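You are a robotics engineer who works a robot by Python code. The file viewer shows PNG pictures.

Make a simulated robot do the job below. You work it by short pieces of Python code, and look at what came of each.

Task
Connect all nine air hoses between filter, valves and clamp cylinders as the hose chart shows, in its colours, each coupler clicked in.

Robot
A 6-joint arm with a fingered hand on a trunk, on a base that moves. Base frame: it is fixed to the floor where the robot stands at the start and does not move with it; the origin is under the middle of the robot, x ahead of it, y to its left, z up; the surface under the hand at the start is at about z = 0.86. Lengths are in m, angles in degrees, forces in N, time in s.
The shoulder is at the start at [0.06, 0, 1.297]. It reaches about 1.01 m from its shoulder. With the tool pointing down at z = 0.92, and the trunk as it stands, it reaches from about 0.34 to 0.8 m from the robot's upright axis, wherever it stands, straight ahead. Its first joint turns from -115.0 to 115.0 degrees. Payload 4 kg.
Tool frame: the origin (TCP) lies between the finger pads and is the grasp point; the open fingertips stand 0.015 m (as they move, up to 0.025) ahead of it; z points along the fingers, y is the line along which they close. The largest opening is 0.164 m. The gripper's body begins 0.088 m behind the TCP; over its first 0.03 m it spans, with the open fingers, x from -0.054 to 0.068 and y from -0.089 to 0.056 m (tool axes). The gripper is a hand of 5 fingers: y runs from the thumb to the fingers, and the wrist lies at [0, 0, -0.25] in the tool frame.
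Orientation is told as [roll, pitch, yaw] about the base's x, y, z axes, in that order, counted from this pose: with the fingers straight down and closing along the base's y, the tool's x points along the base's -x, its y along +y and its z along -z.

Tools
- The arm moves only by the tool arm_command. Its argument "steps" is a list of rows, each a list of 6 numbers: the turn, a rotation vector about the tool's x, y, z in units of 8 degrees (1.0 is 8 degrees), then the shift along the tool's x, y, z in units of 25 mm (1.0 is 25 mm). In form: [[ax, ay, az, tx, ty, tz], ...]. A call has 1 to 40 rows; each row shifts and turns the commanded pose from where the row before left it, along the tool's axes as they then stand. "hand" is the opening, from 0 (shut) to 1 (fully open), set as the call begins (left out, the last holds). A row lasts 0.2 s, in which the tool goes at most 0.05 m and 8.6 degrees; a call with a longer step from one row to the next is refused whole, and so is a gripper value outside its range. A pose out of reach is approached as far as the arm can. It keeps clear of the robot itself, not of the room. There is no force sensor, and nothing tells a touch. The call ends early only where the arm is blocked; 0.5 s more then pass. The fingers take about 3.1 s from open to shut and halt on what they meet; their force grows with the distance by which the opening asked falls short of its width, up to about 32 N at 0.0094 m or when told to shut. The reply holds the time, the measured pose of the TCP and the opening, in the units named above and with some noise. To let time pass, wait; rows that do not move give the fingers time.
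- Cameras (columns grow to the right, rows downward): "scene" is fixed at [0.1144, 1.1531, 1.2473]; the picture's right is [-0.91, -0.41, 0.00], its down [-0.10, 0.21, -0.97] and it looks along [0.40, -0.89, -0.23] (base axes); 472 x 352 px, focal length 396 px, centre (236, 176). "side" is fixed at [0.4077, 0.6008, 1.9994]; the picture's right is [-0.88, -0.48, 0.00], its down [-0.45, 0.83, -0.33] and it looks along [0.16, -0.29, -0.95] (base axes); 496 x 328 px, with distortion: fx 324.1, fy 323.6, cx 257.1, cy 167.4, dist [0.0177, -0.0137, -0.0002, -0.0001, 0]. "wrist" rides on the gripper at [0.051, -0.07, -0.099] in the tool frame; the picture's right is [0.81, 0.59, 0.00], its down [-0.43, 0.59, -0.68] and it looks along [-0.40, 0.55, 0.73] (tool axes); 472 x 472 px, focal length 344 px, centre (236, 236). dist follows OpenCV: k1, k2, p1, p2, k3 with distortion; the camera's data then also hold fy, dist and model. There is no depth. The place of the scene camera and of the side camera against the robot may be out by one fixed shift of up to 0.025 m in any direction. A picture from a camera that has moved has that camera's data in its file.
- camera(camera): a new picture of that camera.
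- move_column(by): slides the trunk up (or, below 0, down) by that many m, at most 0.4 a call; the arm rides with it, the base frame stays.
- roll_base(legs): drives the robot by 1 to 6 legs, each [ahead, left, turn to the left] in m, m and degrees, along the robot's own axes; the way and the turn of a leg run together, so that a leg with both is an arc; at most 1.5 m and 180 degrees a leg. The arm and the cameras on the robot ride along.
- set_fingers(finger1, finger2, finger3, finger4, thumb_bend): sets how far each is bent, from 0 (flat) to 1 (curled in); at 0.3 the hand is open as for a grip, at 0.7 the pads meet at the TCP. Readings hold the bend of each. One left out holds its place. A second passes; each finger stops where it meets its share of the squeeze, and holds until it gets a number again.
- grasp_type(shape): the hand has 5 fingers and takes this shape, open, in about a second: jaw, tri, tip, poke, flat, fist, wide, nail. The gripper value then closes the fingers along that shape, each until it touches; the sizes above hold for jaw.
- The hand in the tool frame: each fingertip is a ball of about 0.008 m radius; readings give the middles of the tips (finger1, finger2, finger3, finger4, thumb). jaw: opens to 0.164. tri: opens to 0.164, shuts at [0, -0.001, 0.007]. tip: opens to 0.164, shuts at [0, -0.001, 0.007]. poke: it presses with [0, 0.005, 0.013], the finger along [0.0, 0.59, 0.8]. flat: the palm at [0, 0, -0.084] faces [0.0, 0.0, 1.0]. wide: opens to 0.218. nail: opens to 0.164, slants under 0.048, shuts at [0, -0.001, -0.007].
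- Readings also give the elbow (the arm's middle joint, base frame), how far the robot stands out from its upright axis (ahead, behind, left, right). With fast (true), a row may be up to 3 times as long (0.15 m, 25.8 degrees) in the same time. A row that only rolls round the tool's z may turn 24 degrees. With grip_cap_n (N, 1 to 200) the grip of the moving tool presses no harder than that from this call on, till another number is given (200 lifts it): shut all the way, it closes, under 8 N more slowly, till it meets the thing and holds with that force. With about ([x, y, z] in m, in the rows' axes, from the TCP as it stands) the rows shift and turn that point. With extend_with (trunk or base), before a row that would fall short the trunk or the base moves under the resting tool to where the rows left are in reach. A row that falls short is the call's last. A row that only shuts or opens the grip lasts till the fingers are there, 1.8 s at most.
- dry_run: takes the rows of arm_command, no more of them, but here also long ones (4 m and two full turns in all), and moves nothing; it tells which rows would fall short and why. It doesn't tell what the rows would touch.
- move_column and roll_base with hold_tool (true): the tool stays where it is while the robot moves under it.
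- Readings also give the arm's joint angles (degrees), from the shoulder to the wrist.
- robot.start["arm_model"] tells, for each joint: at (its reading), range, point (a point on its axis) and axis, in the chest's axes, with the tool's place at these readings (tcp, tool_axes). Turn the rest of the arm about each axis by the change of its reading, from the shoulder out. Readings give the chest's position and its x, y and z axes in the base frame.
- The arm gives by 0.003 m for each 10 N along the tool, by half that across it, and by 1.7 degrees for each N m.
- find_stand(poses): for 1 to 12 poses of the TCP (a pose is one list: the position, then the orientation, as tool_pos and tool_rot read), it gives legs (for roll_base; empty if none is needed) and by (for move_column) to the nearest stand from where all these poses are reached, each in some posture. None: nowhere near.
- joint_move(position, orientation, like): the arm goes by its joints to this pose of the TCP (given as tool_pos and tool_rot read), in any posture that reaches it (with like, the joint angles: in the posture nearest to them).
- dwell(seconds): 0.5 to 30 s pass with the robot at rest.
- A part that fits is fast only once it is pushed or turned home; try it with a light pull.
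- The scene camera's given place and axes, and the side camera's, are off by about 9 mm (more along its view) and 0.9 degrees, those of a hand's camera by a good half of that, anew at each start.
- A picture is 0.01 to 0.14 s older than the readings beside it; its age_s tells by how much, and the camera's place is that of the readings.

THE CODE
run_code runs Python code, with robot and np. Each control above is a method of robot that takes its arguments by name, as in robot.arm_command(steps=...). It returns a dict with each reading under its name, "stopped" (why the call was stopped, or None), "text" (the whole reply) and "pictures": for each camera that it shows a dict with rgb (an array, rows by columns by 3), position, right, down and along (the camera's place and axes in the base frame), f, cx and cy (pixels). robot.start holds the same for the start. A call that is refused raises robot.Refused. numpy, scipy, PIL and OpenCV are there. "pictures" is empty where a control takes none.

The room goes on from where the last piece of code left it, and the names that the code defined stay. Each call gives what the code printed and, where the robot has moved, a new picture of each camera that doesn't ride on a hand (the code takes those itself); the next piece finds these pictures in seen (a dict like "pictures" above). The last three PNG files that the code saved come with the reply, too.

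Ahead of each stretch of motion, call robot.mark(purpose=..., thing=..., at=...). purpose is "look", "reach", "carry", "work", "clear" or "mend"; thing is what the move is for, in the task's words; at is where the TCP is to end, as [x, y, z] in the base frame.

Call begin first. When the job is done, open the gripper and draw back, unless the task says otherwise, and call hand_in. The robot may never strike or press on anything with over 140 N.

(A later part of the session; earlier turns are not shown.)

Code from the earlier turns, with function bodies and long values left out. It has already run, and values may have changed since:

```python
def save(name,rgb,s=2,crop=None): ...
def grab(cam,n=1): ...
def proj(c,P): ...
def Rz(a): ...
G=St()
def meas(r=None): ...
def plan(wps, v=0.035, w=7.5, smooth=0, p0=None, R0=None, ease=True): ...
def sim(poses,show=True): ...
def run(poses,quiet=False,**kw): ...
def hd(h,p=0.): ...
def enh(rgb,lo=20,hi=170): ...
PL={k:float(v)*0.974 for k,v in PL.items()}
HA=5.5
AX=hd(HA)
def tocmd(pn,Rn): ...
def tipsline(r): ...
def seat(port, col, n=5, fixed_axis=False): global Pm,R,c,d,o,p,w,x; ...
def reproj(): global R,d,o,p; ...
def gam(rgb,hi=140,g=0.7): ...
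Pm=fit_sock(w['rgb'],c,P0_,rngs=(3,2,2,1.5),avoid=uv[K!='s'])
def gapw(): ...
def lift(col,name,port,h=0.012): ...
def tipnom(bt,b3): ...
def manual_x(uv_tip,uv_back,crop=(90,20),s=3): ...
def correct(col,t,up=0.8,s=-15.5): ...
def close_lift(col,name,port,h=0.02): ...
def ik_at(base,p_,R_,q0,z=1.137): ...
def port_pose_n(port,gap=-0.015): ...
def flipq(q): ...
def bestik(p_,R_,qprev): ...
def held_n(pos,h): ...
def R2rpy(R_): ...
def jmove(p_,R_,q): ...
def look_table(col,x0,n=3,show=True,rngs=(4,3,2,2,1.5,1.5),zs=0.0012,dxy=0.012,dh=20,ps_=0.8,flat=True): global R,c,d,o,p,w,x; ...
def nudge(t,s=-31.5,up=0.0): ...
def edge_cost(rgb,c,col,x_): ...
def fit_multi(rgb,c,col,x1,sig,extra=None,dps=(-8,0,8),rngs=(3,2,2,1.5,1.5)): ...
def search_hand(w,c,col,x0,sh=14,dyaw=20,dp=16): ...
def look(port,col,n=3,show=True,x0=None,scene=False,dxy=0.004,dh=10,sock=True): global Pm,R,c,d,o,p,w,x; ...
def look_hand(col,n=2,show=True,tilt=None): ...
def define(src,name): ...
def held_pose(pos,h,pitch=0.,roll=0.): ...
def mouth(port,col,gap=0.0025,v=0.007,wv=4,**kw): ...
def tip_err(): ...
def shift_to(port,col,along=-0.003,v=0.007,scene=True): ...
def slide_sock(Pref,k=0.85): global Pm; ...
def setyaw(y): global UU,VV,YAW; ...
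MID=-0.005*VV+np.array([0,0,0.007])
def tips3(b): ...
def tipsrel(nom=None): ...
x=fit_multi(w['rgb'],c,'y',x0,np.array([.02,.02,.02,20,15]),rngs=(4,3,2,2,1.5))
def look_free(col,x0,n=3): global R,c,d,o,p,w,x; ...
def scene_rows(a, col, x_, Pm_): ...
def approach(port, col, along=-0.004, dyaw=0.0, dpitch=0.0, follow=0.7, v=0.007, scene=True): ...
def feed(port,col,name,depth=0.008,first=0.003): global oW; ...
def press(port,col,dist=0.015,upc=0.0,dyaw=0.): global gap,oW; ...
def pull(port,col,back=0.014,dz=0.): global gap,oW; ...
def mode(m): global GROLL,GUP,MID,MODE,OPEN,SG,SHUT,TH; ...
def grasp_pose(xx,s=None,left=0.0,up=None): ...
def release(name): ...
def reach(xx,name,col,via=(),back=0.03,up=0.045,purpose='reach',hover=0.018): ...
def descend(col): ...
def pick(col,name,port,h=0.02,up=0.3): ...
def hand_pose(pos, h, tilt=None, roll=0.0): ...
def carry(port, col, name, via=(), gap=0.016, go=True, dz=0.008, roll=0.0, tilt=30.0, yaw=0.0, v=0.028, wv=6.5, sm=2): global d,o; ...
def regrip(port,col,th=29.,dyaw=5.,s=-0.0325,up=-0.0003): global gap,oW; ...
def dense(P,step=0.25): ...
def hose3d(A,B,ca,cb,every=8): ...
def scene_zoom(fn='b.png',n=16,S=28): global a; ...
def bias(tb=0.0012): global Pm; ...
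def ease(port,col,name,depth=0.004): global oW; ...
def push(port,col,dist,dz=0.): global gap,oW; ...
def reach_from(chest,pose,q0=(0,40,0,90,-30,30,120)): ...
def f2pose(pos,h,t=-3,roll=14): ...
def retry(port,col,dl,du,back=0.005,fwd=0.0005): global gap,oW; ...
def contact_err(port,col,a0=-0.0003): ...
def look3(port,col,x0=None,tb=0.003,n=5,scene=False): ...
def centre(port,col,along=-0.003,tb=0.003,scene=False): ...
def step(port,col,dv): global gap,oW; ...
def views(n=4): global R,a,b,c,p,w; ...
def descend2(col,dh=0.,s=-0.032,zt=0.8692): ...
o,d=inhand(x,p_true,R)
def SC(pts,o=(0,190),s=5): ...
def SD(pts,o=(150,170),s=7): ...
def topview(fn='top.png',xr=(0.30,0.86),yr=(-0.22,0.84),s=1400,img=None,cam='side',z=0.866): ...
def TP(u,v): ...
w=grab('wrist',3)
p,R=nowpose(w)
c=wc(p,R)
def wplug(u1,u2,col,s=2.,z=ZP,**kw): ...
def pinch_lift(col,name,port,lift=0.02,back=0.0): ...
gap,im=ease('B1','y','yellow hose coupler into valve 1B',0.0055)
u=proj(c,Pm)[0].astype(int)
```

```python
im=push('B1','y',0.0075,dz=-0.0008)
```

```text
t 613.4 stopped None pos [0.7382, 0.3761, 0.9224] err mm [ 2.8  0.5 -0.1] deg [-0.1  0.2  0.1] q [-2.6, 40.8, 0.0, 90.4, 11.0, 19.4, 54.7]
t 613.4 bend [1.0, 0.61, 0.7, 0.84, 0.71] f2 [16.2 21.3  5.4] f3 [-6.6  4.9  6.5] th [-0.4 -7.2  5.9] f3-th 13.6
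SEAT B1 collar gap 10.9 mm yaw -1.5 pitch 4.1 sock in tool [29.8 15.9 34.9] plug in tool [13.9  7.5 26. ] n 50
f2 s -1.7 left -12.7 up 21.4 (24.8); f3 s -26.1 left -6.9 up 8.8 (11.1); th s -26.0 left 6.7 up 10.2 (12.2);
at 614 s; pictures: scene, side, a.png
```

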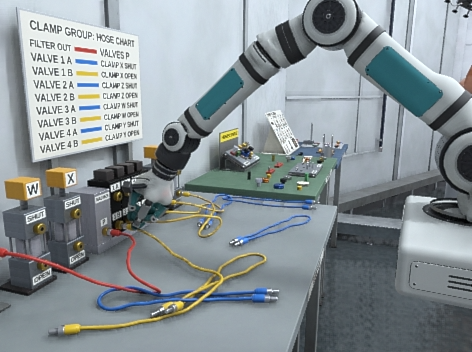

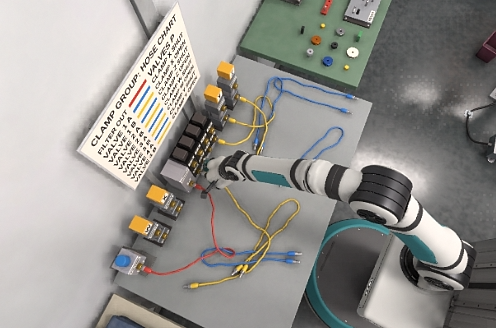

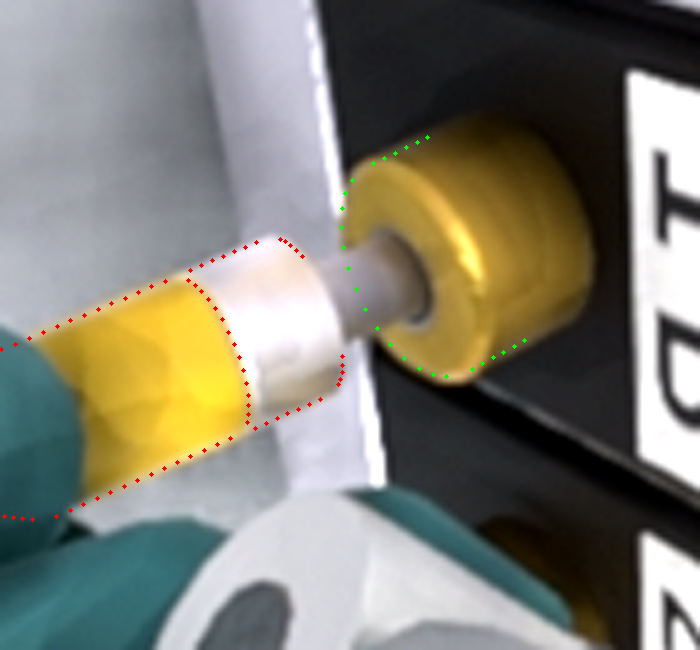

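```python
robot.mark(purpose='mend',thing='yellow hose coupler in 1B',at=[float(v) for v in G.p+[-0.004,0.001,-0.011]])
lf=np.cross([0,0,1.],AX)
Mn=Pm-AX*(gap+PL['s_col']+0.031)+lf*0.0025+[0,0,-0.0055]
print('move',(Rz(HA).T@(Mn-(p+R@MID))*1e3).round(1))
pn,Rn=tocmd(*hand_pose(Mn,6.5,30)); p1=G.p+(pn-G.p)*[0.9,0.5,0.35]
ps=plan([(p1,G.R),(pn,Rn)],v=0.006,w=4); Q,e=sim(ps)
oW=(p+R@o,R@d)
r=robot.set_fingers(finger2=0.60,finger3=0.668,thumb_bend=0.668); G.last=r
r=run(ps); tipsline(r)
r=robot.set_fingers(finger3=0.712,thumb_bend=0.702); G.last=r; tipsline(r)
reproj(); gap,im=seat('B1','y'); save('b.png',w['rgb'],2)
```

```text
move [ -5.2   0.5 -11.6]
rows 3 min [-3. 41.  0. 92.  5. 16. 54.] max [-3. 41.  0. 92. 12. 18. 64.] end [-3. 41.  0. 92.  5. 16. 64.] err 0.0 maxstep 7.0
t 616.0 stopped None pos [0.7323, 0.3759, 0.9109] err mm [2.2 0.3 0. ] deg [-0.3 -0.1  0.3] q [-3.4, 41.2, 0.0, 92.0, 5.3, 16.6, 64.0]
t 616.0 bend [1.0, 0.6, 0.66, 0.84, 0.66] f2 [17.7 22.3  6.2] f3 [-8.6 12.5  7.3] th [  0.3 -15.8   6.6] f3-th 29.7
t 616.9 bend [1.0, 0.6, 0.69, 0.84, 0.7] f2 [17.7 22.3  6.2] f3 [-6.1  7.1  7.1] th [  0.5 -11.5   8.6] f3-th 19.8
SEAT B1 collar gap 11.0 mm yaw -0.4 pitch 5.1 sock in tool [40.7 16.4 27.4] plug in tool [23.8  9.6 18.9] n 58
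f2 s -6.6 left -14.2 up 10.7 (17.8); f3 s -31.2 left -7.8 up -1.7 (8.0); th s -30.7 left 11.9 up -2.9 (12.3);
at 617 s; pictures: scene, side, a.png, b.png
```

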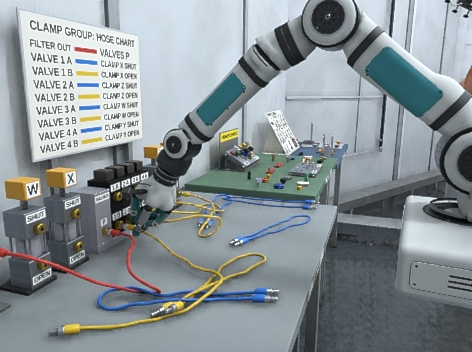

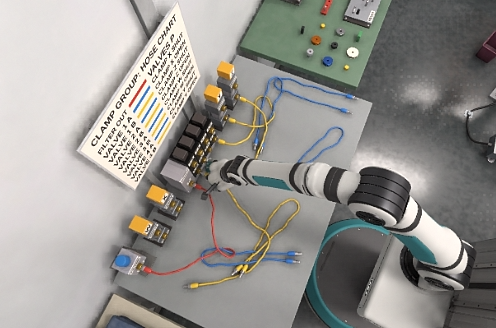

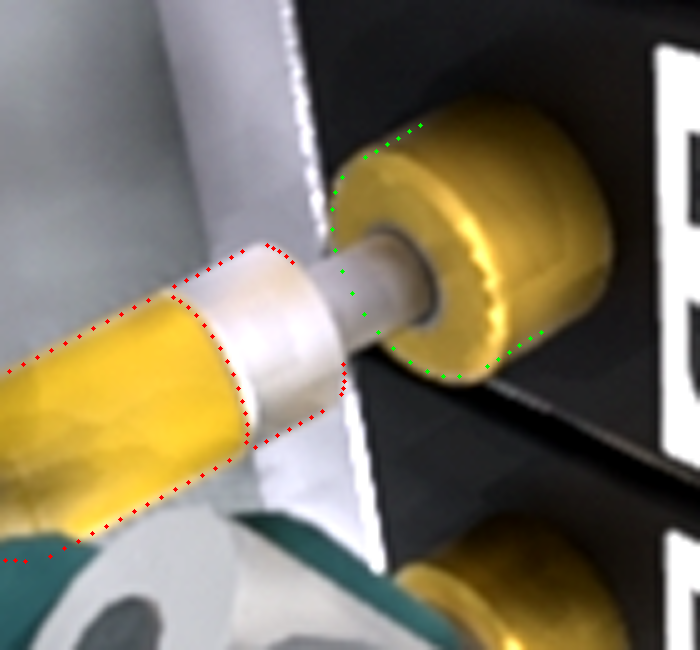

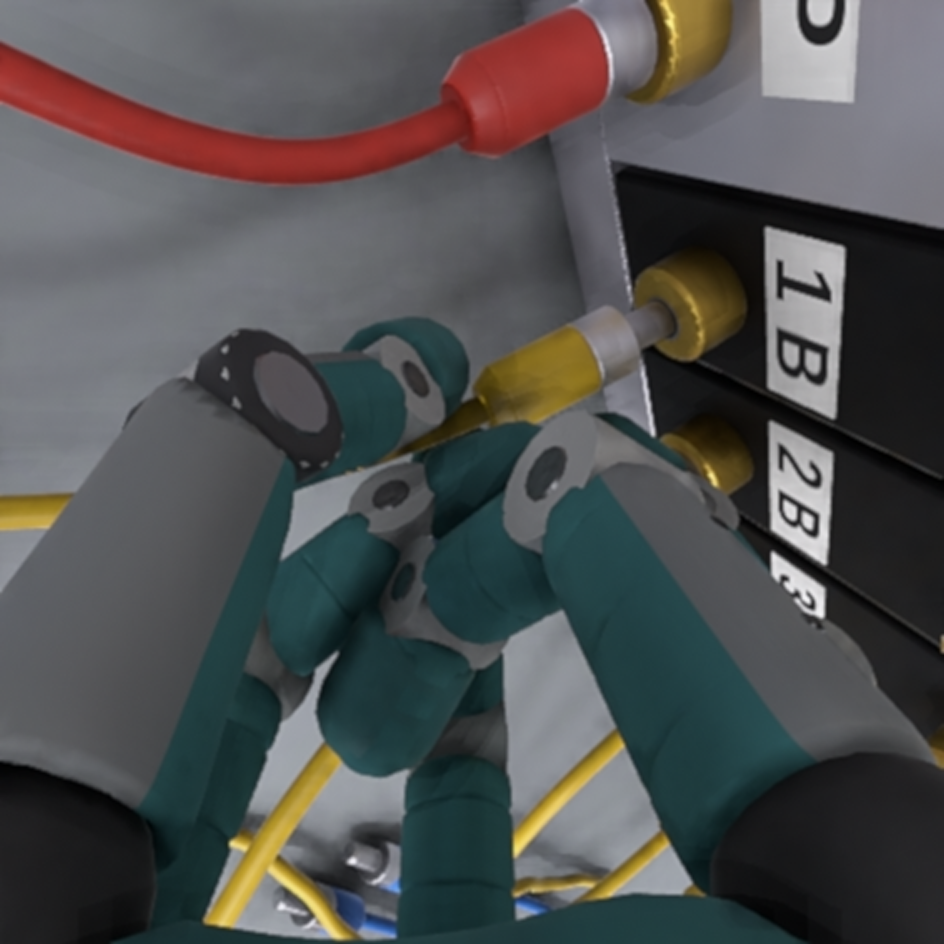

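```python
robot.mark(purpose='work',thing='yellow hose coupler into valve 1B',at=[float(v) for v in G.p+AX*0.014+[0,0,0.005]])
oW=(p+R@o+AX*0.004+[0,0,0.002],AX)
r=run(plan([(G.p+AX*0.001+[0,0,0.0045],G.R),(G.p+AX*0.009+[0,0,0.0052],G.R)],v=0.003,smooth=0.3)); tipsline(r)
reproj(); gap,im=seat('B1','y'); save('b.png',enh(w['rgb'],5,200),4,(110,90,390,290))
```

```text
t 618.2 stopped None pos [0.7409, 0.3767, 0.9156] err mm [ 1.8  0.2 -0.5] deg [-0.3  0.2  0.2] q [-3.4, 41.7, 0.0, 90.3, 4.8, 18.1, 64.5]
t 618.2 bend [1.0, 0.6, 0.69, 0.84, 0.7] f2 [17.7 22.3  6.2] f3 [-7.3  5.8  6.8] th [  0.2 -11.5   8.9] f3-th 19.0
SEAT B1 collar gap 7.2 mm yaw -1.2 pitch 1.6 sock in tool [33.  14.4 28.4] plug in tool [20.4  8.4 20. ] n 53
f2 s -4.5 left -14.2 up 13.0 (19.2); f3 s -29.9 left -7.3 up -1.3 (7.4); th s -28.1 left 11.5 up -2.3 (11.8);
at 618 s; pictures: scene, side, a.png, b.png
```

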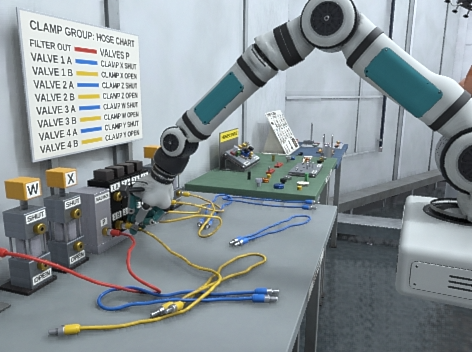

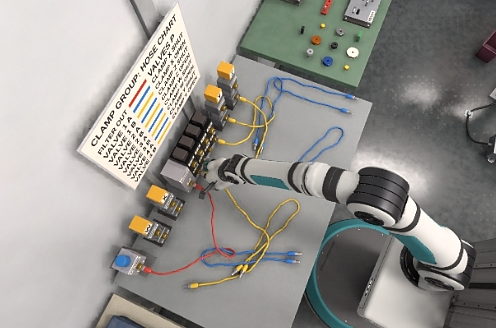

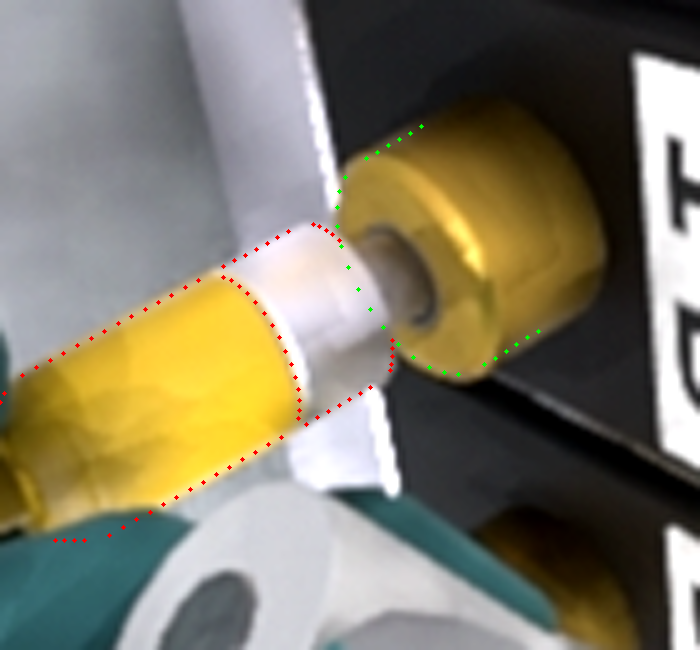

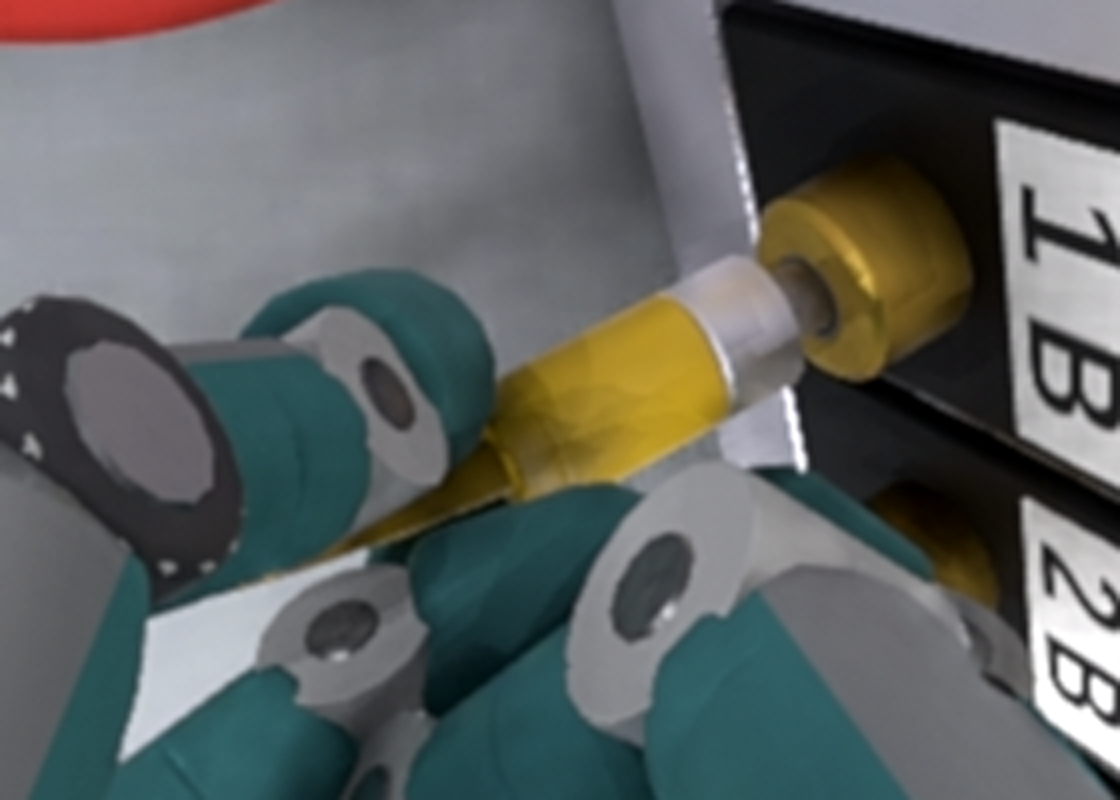

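```python
def pstep(port,col,fwd,up=0.,left=0.,g0=0.003):
    global oW,gap
    r=run(plan([(G.p+AX*fwd+np.cross([0,0,1.],AX)*left+[0,0,up],G.R)],v=0.003,smooth=0.3)); tipsline(r)
    oW=(Pm-AX*(PL['s_col']+g0),AX); reproj(); gap,im=seat(port,col); print('lag %.1f'%((G.p-meas()[0])@AX*1e3))
    save('b.png',enh(w['rgb'],5,200),4,(110,90,390,290))
pstep('B1','y',0.009,up=0.0028,left=-0.001,g0=0.005)
```

```text
t 619.4 stopped None pos [0.7443, 0.3789, 0.9145] err mm [-3.8  2.6 -4.4] deg [ 0.1  0.8 -0.2] q [-3.5, 42.6, 0.0, 88.5, 4.2, 19.5, 65.7]
t 619.4 bend [1.0, 0.6, 0.69, 0.84, 0.74] f2 [17.7 22.3  6.2] f3 [-6.6  8.7  6.7] th [-0.1 -6.6  5.6] f3-th 16.7
SEAT B1 collar gap 4.3 mm yaw 3.9 pitch -0.2 sock in tool [29.8 13.8 26.1] plug in tool [18.5 11.  19.5] n 47
f2 s -4.8 left -10.8 up 12.9 (16.8); f3 s -27.9 left -4.1 up -1.0 (4.2); th s -26.3 left 12.4 up 0.6 (12.4); 
lag 3.6
at 619 s; pictures: scene, side, a.png, b.png
```

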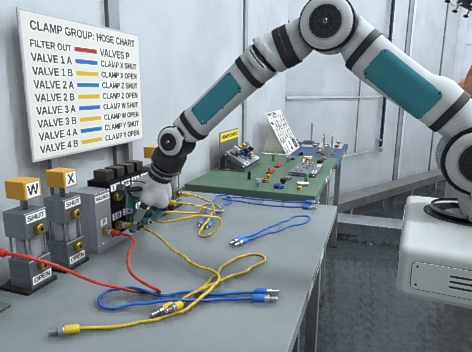

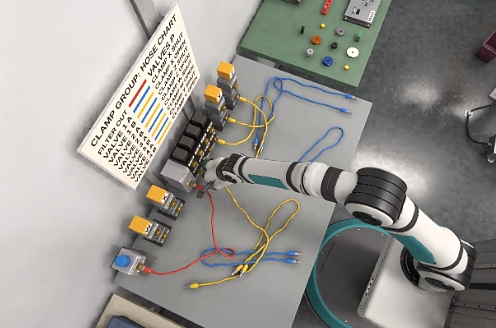

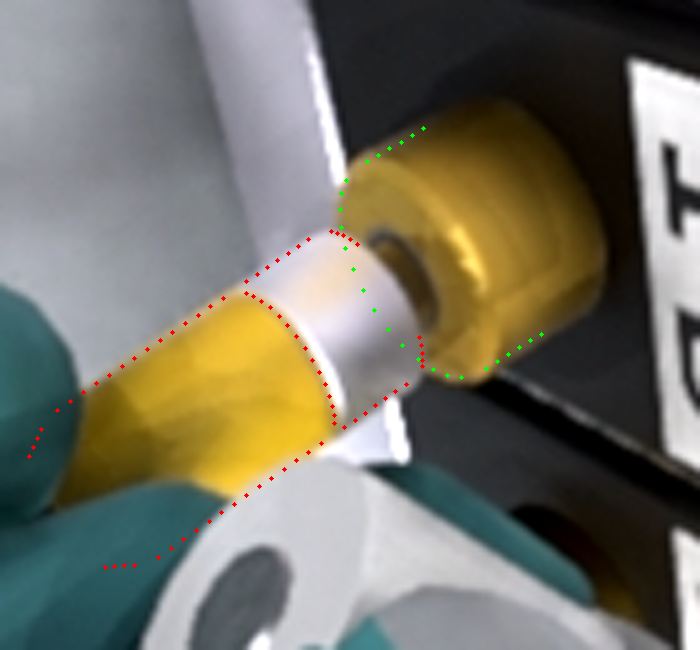

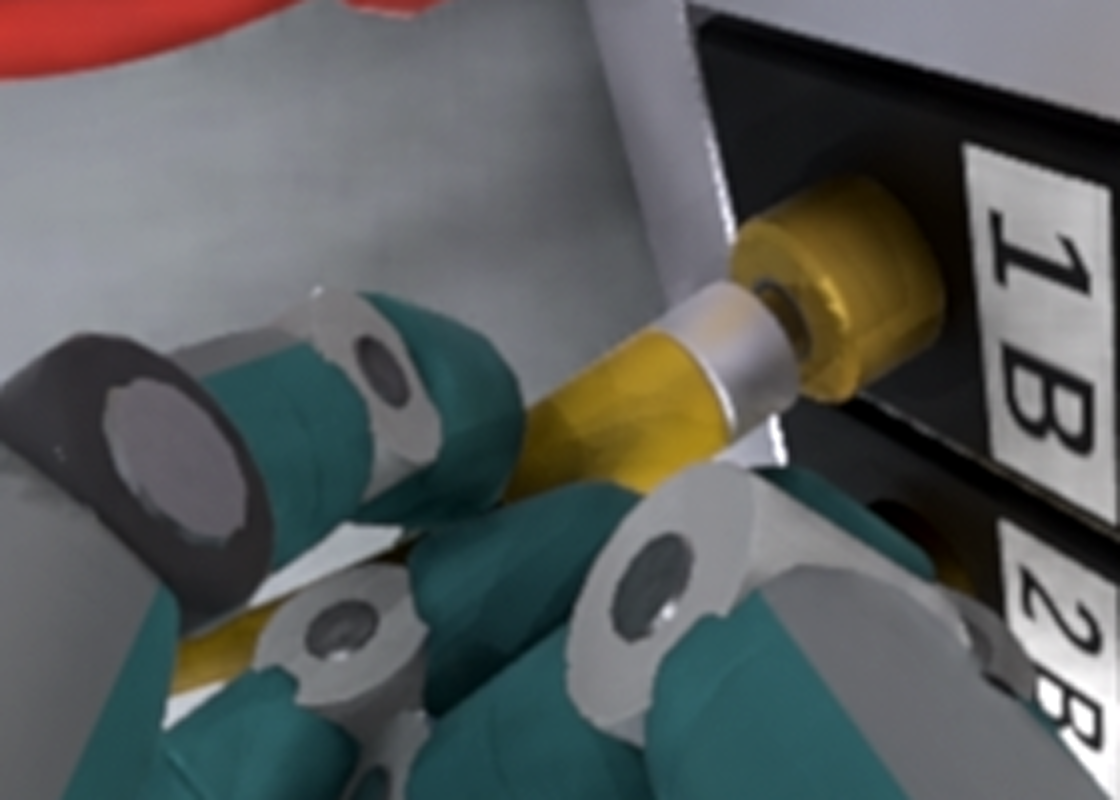

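```python
robot.mark(purpose='mend',thing='yellow hose coupler in 1B',at=[float(v) for v in G.p-AX*0.009])
oW=(p+R@o,AX)
r=run(plan([(G.p-AX*0.007+[0,0,-0.002],G.R)],v=0.004))
r=robot.set_fingers(finger3=0.668,thumb_bend=0.67); G.last=r; tipsline(r)
reproj(); gap,im=seat('B1','y'); print('err',((p-G.p)*1e3).round(1))
def regrip2(port,col,th=29,dyaw=2,up=0.0008,s=-0.0325):
    global oW,gap
    oW=(p+R@o,R@d); dd=hd(*x[3:])
    Mn=x[:3]+s*(dd+AX)/2+[0,0,up]; pn,Rn=tocmd(*hand_pose(Mn,HA+dyaw,th)); print('move',(Rz(HA).T@(pn-G.p)*1e3).round(1))
    r=run(plan([(pn,Rn)],v=0.005,w=5,smooth=0.5)); reproj(); gap,im=seat(port,col)
    save('b.png',enh(w['rgb'],5,200),4,(110,90,390,290))
regrip2('B1','y')
```

```text
t 620.1 stopped None pos [0.7425, 0.3778, 0.9139] err mm [ 1.3  2.1 -3. ] deg [-0.1  0.3 -0.3] q [-3.5, 42.1, 0.0, 89.6, 4.5, 18.5, 65.5]
t 621.1 bend [1.0, 0.6, 0.66, 0.84, 0.67] f2 [17.7 22.3  6.2] f3 [-10.1  14.5   6.5] th [  0.3 -14.2   5.9] f3-th 30.5
SEAT B1 collar gap 5.9 mm yaw -0.5 pitch -0.2 sock in tool [28.9 11.8 27.5] plug in tool [17.6  6.5 19. ] n 50
f2 s -1.8 left -15.0 up 13.6 (20.2); f3 s -26.5 left -16.8 up -1.3 (16.8); th s -26.7 left 13.7 up -0.2 (13.7); 
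err [ 3.   0.9 -0.4]
move [-7.4 -0.4  1.5]
t 622.3 stopped None pos [0.7371, 0.3749, 0.9189] err mm [3.3 0.4 0.6] deg [ 0.1 -0.1  0. ] q [-3.0, 41.1, 0.0, 90.3, 6.7, 19.5, 61.9]
SEAT B1 collar gap 5.8 mm yaw -0.3 pitch 0.0 sock in tool [34.7 14.  32.6] plug in tool [23.3  8.5 24.7] n 65
f2 s -9.3 left -15.2 up 15.6 (21.8); f3 s -33.3 left -16.1 up 0.5 (16.1); th s -34.9 left 13.9 up 1.8 (14.1);
at 622 s; pictures: scene, side, a.png, b.png
```

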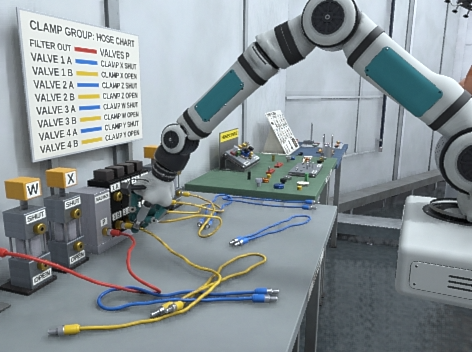

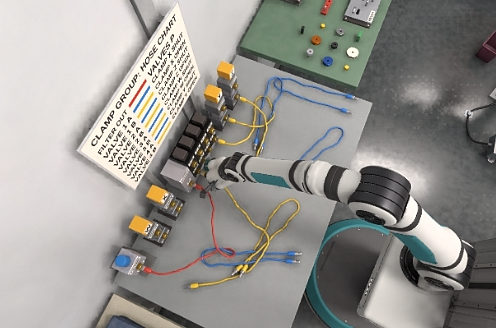

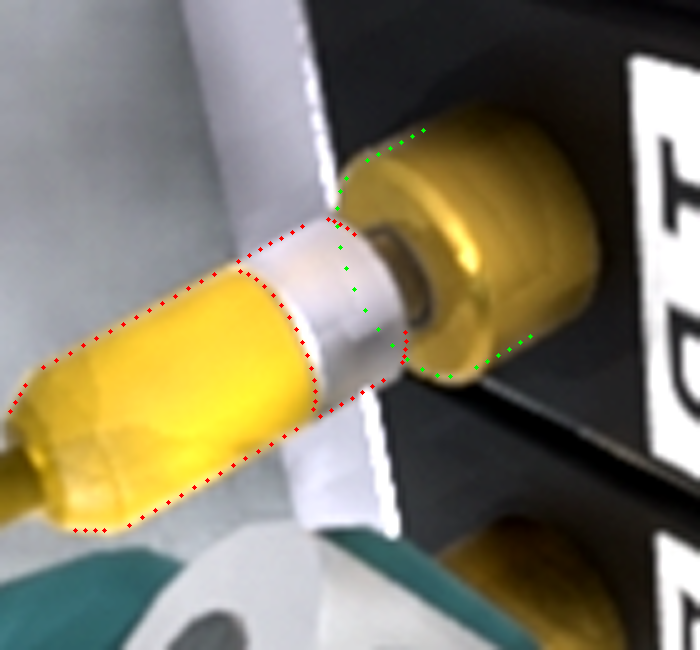

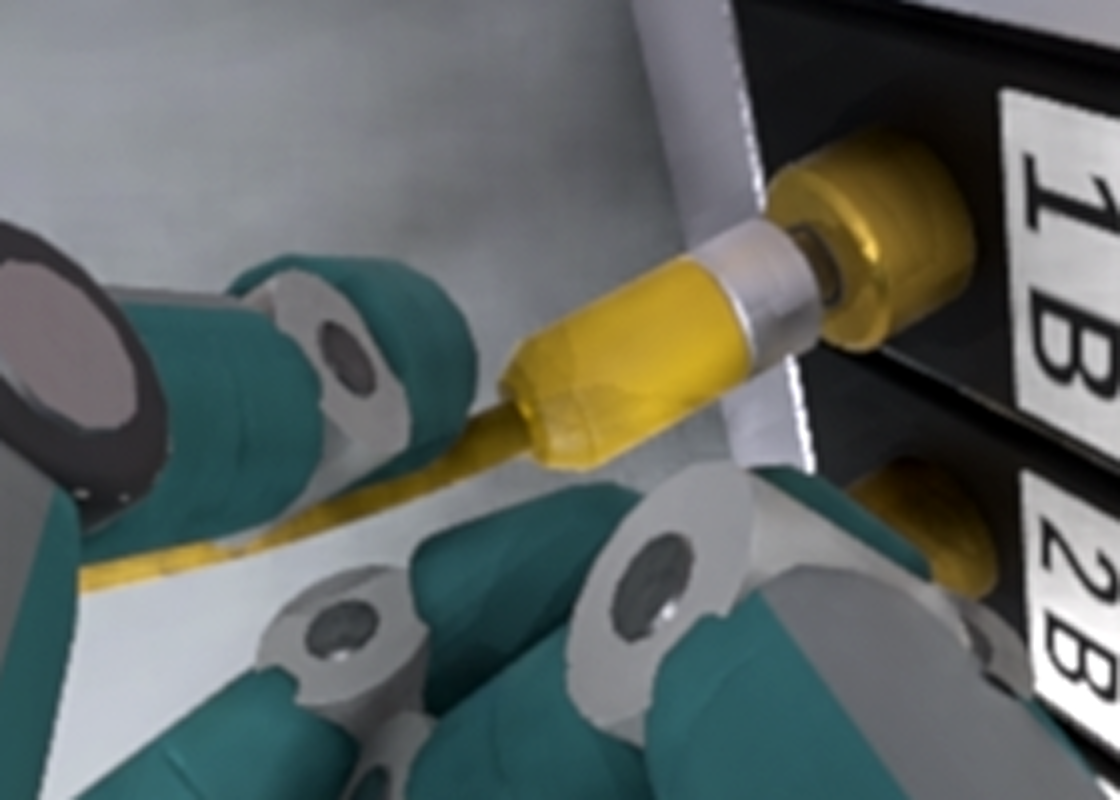

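```python
robot.mark(purpose='work',thing='yellow hose coupler into valve 1B',at=[float(v) for v in G.p+AX*0.014])
r=robot.set_fingers(finger3=0.71,thumb_bend=0.70); G.last=r; tipsline(r)
gap,im=seat('B1','y',n=3)
pstep('B1','y',0.0115,up=0.0002,g0=0.005)
```

```text
t 623.5 bend [1.0, 0.6, 0.7, 0.84, 0.7] f2 [17.7 22.3  6.2] f3 [-4.7  6.7  6.6] th [ -0.1 -11.2   8.4] f3-th 18.6
SEAT B1 collar gap 5.4 mm yaw 1.3 pitch 1.0 sock in tool [34.8 14.2 31.5] plug in tool [23.   9.6 24.6] n 62
f2 s -9.5 left -13.8 up 15.7 (20.9); f3 s -32.4 left -6.2 up 3.0 (6.9); th s -32.8 left 12.2 up 0.9 (12.3); 
t 625.0 stopped None pos [0.7431, 0.3765, 0.9183] err mm [-2.2  0.9 -0.2] deg [0.1 0.6 0.1] q [-3.1, 42.6, 0.0, 87.7, 6.2, 21.3, 62.4]
t 625.0 bend [1.0, 0.6, 0.69, 0.84, 0.7] f2 [17.7 22.3  6.2] f3 [-9.8  4.5  6.8] th [-0.1 -8.1  5.9] f3-th 15.9
SEAT B1 collar gap 5.7 mm yaw 1.5 pitch 1.2 sock in tool [29.5 13.9 27.5] plug in tool [17.7  9.1 20.3] n 48
f2 s -2.6 left -12.6 up 14.4 (19.1); f3 s -30.6 left -4.5 up -0.6 (4.6); th s -26.5 left 10.5 up 2.6 (10.8); 
lag 2.1
at 625 s; pictures: scene, side, a.png, b.png
```

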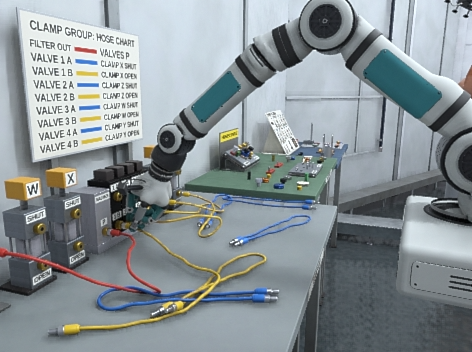

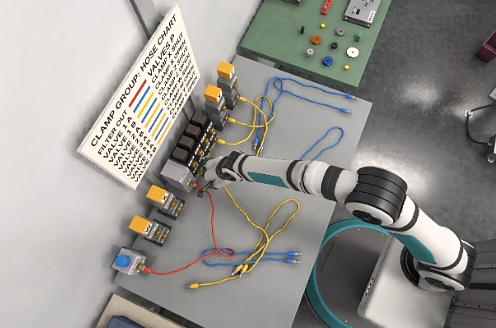

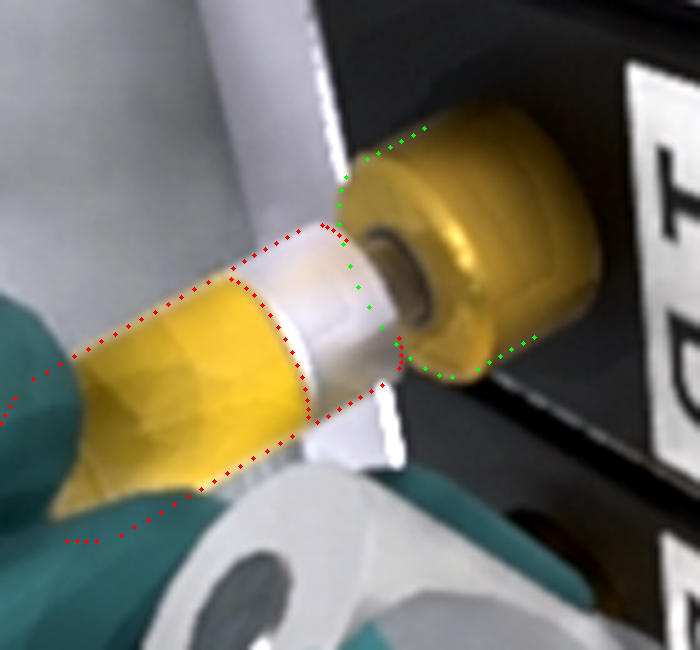

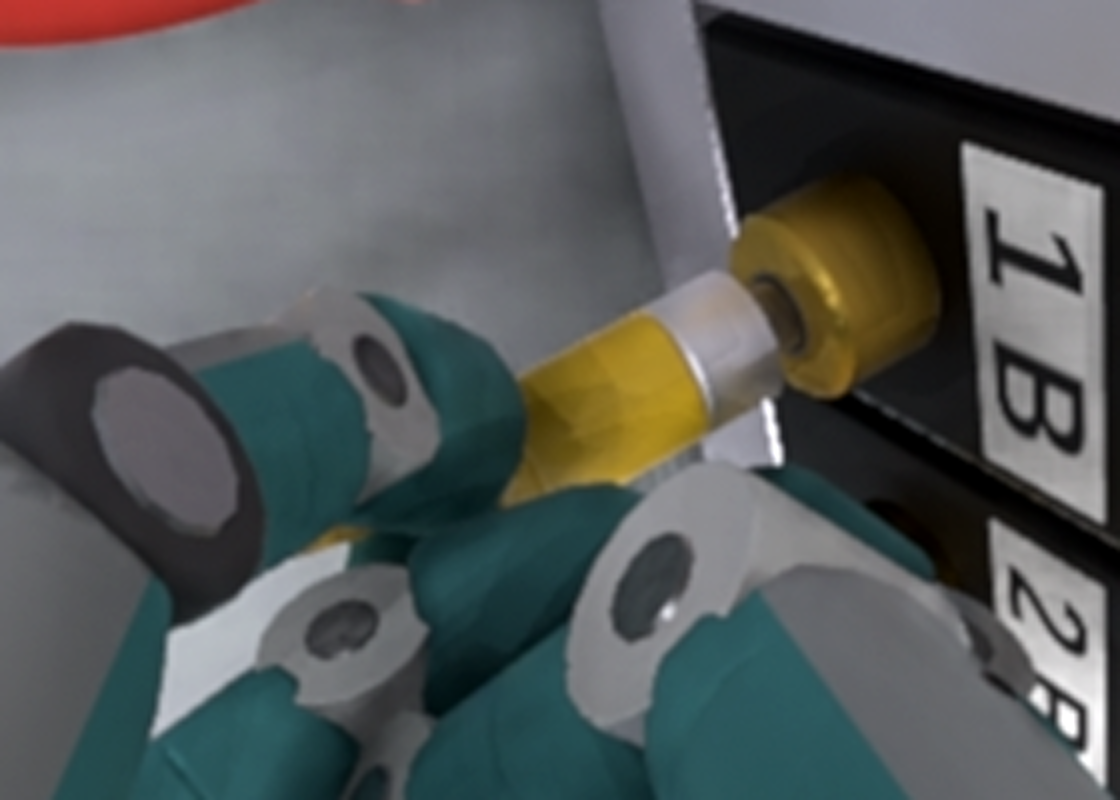

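```python
pstep('B1','y',0.007,up=-0.0003,left=-0.001,g0=0.003)
```

```text
t 626.1 stopped None pos [0.7479, 0.3758, 0.918] err mm [-4.4  0.5 -0.2] deg [-0.   0.7  0.1] q [-3.1, 43.5, 0.0, 86.2, 6.1, 22.2, 62.4]
t 626.1 bend [1.0, 0.6, 0.71, 0.84, 0.7] f2 [17.7 22.3  6.2] f3 [-7.4  4.5  5.6] th [ 0.  -7.8  2.8] f3-th 14.6
SEAT B1 collar gap 1.1 mm yaw 0.8 pitch 0.9 sock in tool [25.5 11.2 24.3] plug in tool [17.5  7.6 19.2] n 47
f2 s -1.5 left -14.0 up 13.7 (19.6); f3 s -28.0 left -5.5 up 0.7 (5.5); th s -26.8 left 8.5 up 4.7 (9.7); 
lag 4.4
at 626 s; pictures: scene, side, a.png, b.png
```

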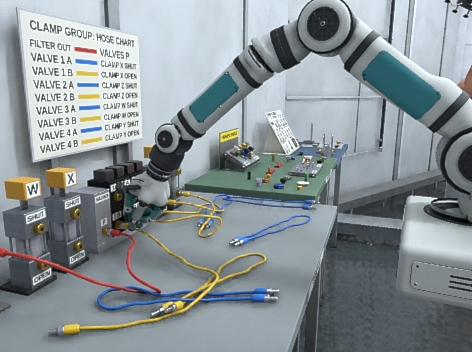

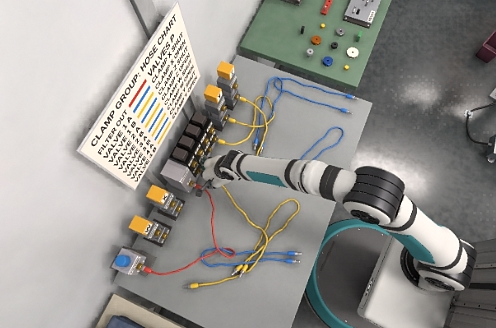

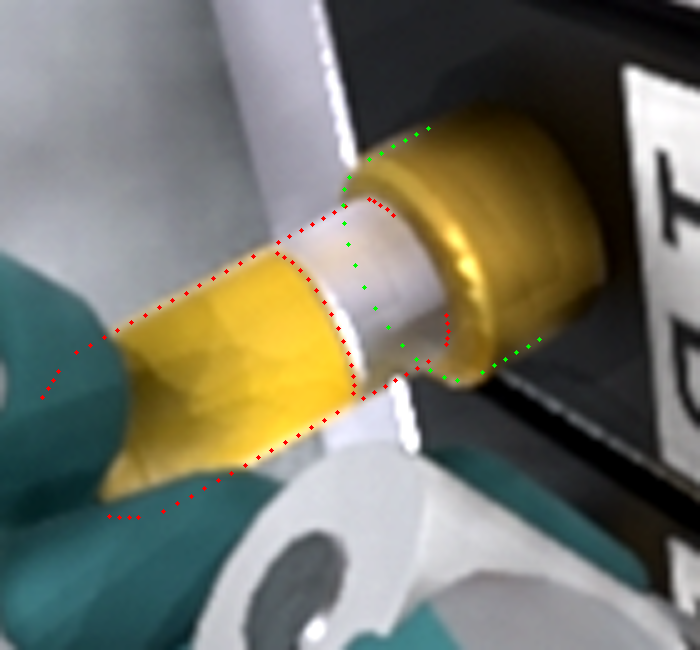

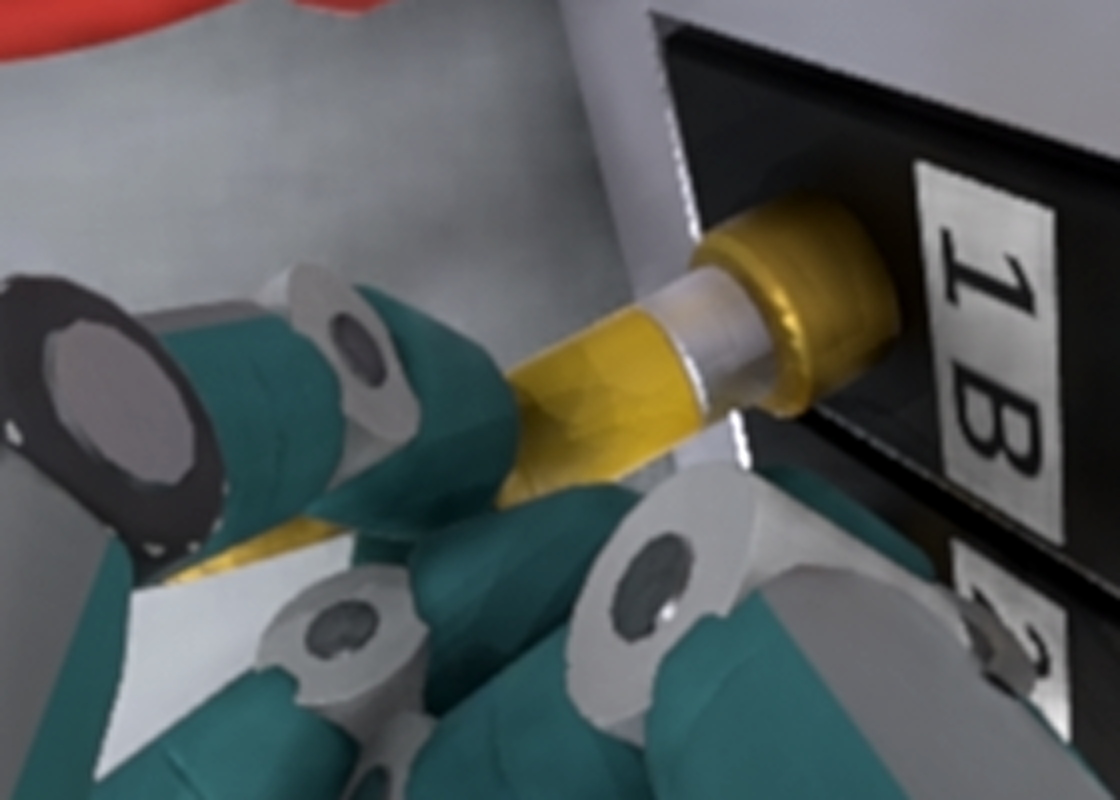

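```python
oW=(p+R@o,AX)
r=run(plan([(G.p+AX*0.0018,G.R,0.002),(G.p-AX*0.0125,G.R,0.005)])); tipsline(r)
reproj(); gap,im=seat('B1','y'); print('lag %.1f'%((G.p-meas()[0])@AX*1e3)); save('b.png',enh(w['rgb'],5,200),4,(110,90,390,290))
```

```text
t 627.6 stopped None pos [0.7425, 0.3741, 0.9178] err mm [ 2.6 -0.  -0.4] deg [ 0.1 -0.1  0. ] q [-3.0, 42.1, 0.0, 88.8, 6.5, 20.1, 62.0]
t 627.6 bend [1.0, 0.6, 0.69, 0.84, 0.72] f2 [17.7 22.3  6.2] f3 [-2.7  8.8  6.4] th [ 0.2 -1.   0.7] f3-th 11.7
SEAT B1 collar gap 1.1 mm yaw -1.1 pitch 1.0 sock in tool [30.2 11.2 28.4] plug in tool [22.6  6.9 22.9] n 61
f2 s -6.9 left -16.6 up 14.7 (22.2); f3 s -27.9 left -11.2 up 3.4 (11.7); th s -31.4 left -1.2 up 8.3 (8.4); 
lag -2.6
at 628 s; pictures: scene, side, a.png, b.png
```

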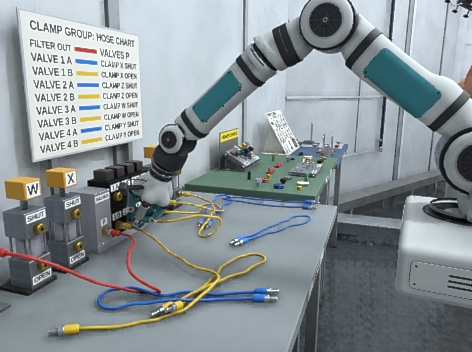

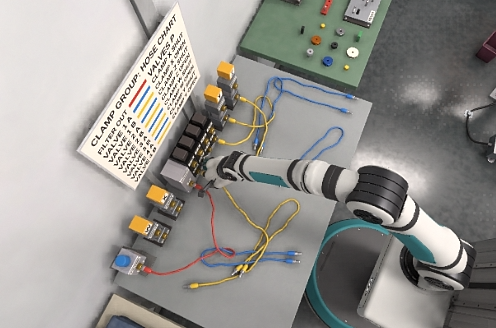

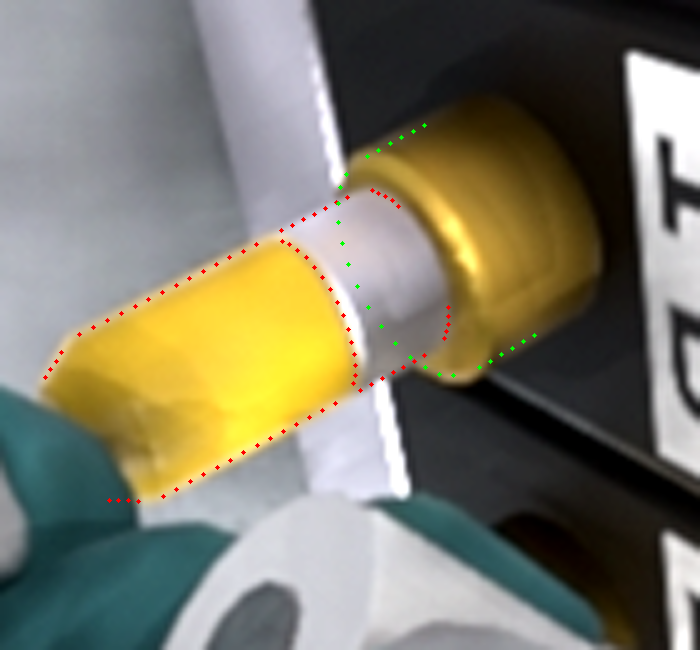

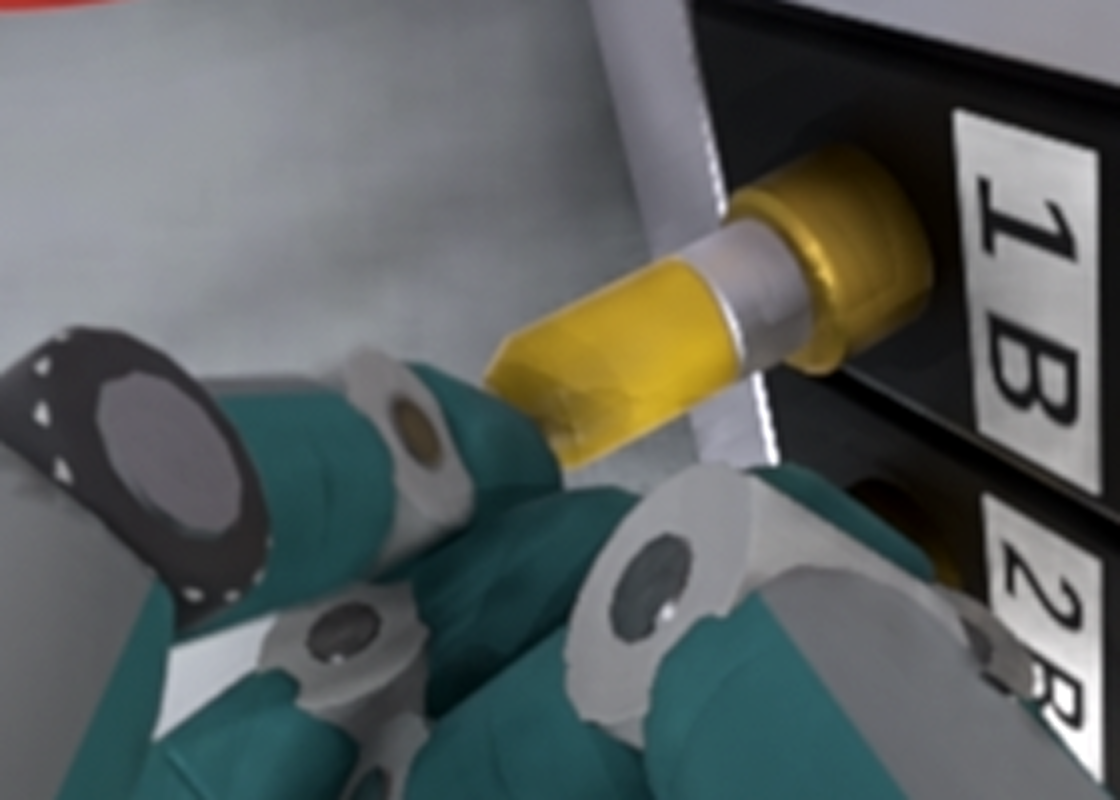

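```python
r=robot.set_fingers(finger3=0.668,thumb_bend=0.66); G.last=r; tipsline(r)
oW=(p+R@o,AX)
r=run(plan([(G.p+[0,0,-0.002]-AX*0.002,G.R)],v=0.004))
r=robot.set_fingers(finger3=0.71,thumb_bend=0.70); G.last=r; tipsline(r)
r=run(plan([(G.p-AX*0.005,G.R)],v=0.003)); tipsline(r)
reproj(); gap,im=seat('B1','y'); print('lag %.1f'%((G.p-meas()[0])@AX*1e3)); save('b.png',enh(w['rgb'],5,200),4,(110,90,390,290))
im=topview(); a=grab('scene',6); save('c.png',a['rgb'],5,(0,190,300,352))
```

```text
t 629.6 bend [1.0, 0.6, 0.66, 0.84, 0.67] f2 [17.7 22.3  6.2] f3 [-8.8 13.2  7.6] th [ 0. -7.  1.] f3-th 23.0
t 630.3 stopped None pos [0.7415, 0.374, 0.9186] err mm [3.6 0.1 2.4] deg [ 0.1 -0.4 -0.2] q [-3.0, 41.9, 0.0, 89.2, 6.5, 19.7, 62.0]
t 631.3 bend [1.0, 0.6, 0.69, 0.84, 0.73] f2 [17.7 22.3  6.2] f3 [-5.9  7.1  6.9] th [ 0.  -3.2  3. ] f3-th 12.5
t 632.2 stopped None pos [0.7377, 0.3737, 0.9182] err mm [4.8 0.3 2. ] deg [ 0.1 -0.3 -0.2] q [-3.0, 41.3, 0.0, 90.4, 6.8, 19.1, 61.7]
t 632.2 bend [1.0, 0.6, 0.69, 0.84, 0.73] f2 [17.7 22.3  6.2] f3 [-5.9  7.1  6.9] th [ 0.  -3.2  3. ] f3-th 12.5
SEAT B1 collar gap 1.0 mm yaw -1.2 pitch 2.7 sock in tool [35.  13.  30.8] plug in tool [26.9  8.9 26.1] n 64
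f2 s -12.2 left -16.3 up 15.7 (22.6); f3 s -36.5 left -10.5 up 2.9 (10.9); th s -36.7 left 1.2 up 7.5 (7.6); 
lag -4.8
at 632 s; pictures: scene, side, b.png, top.png, c.png
```

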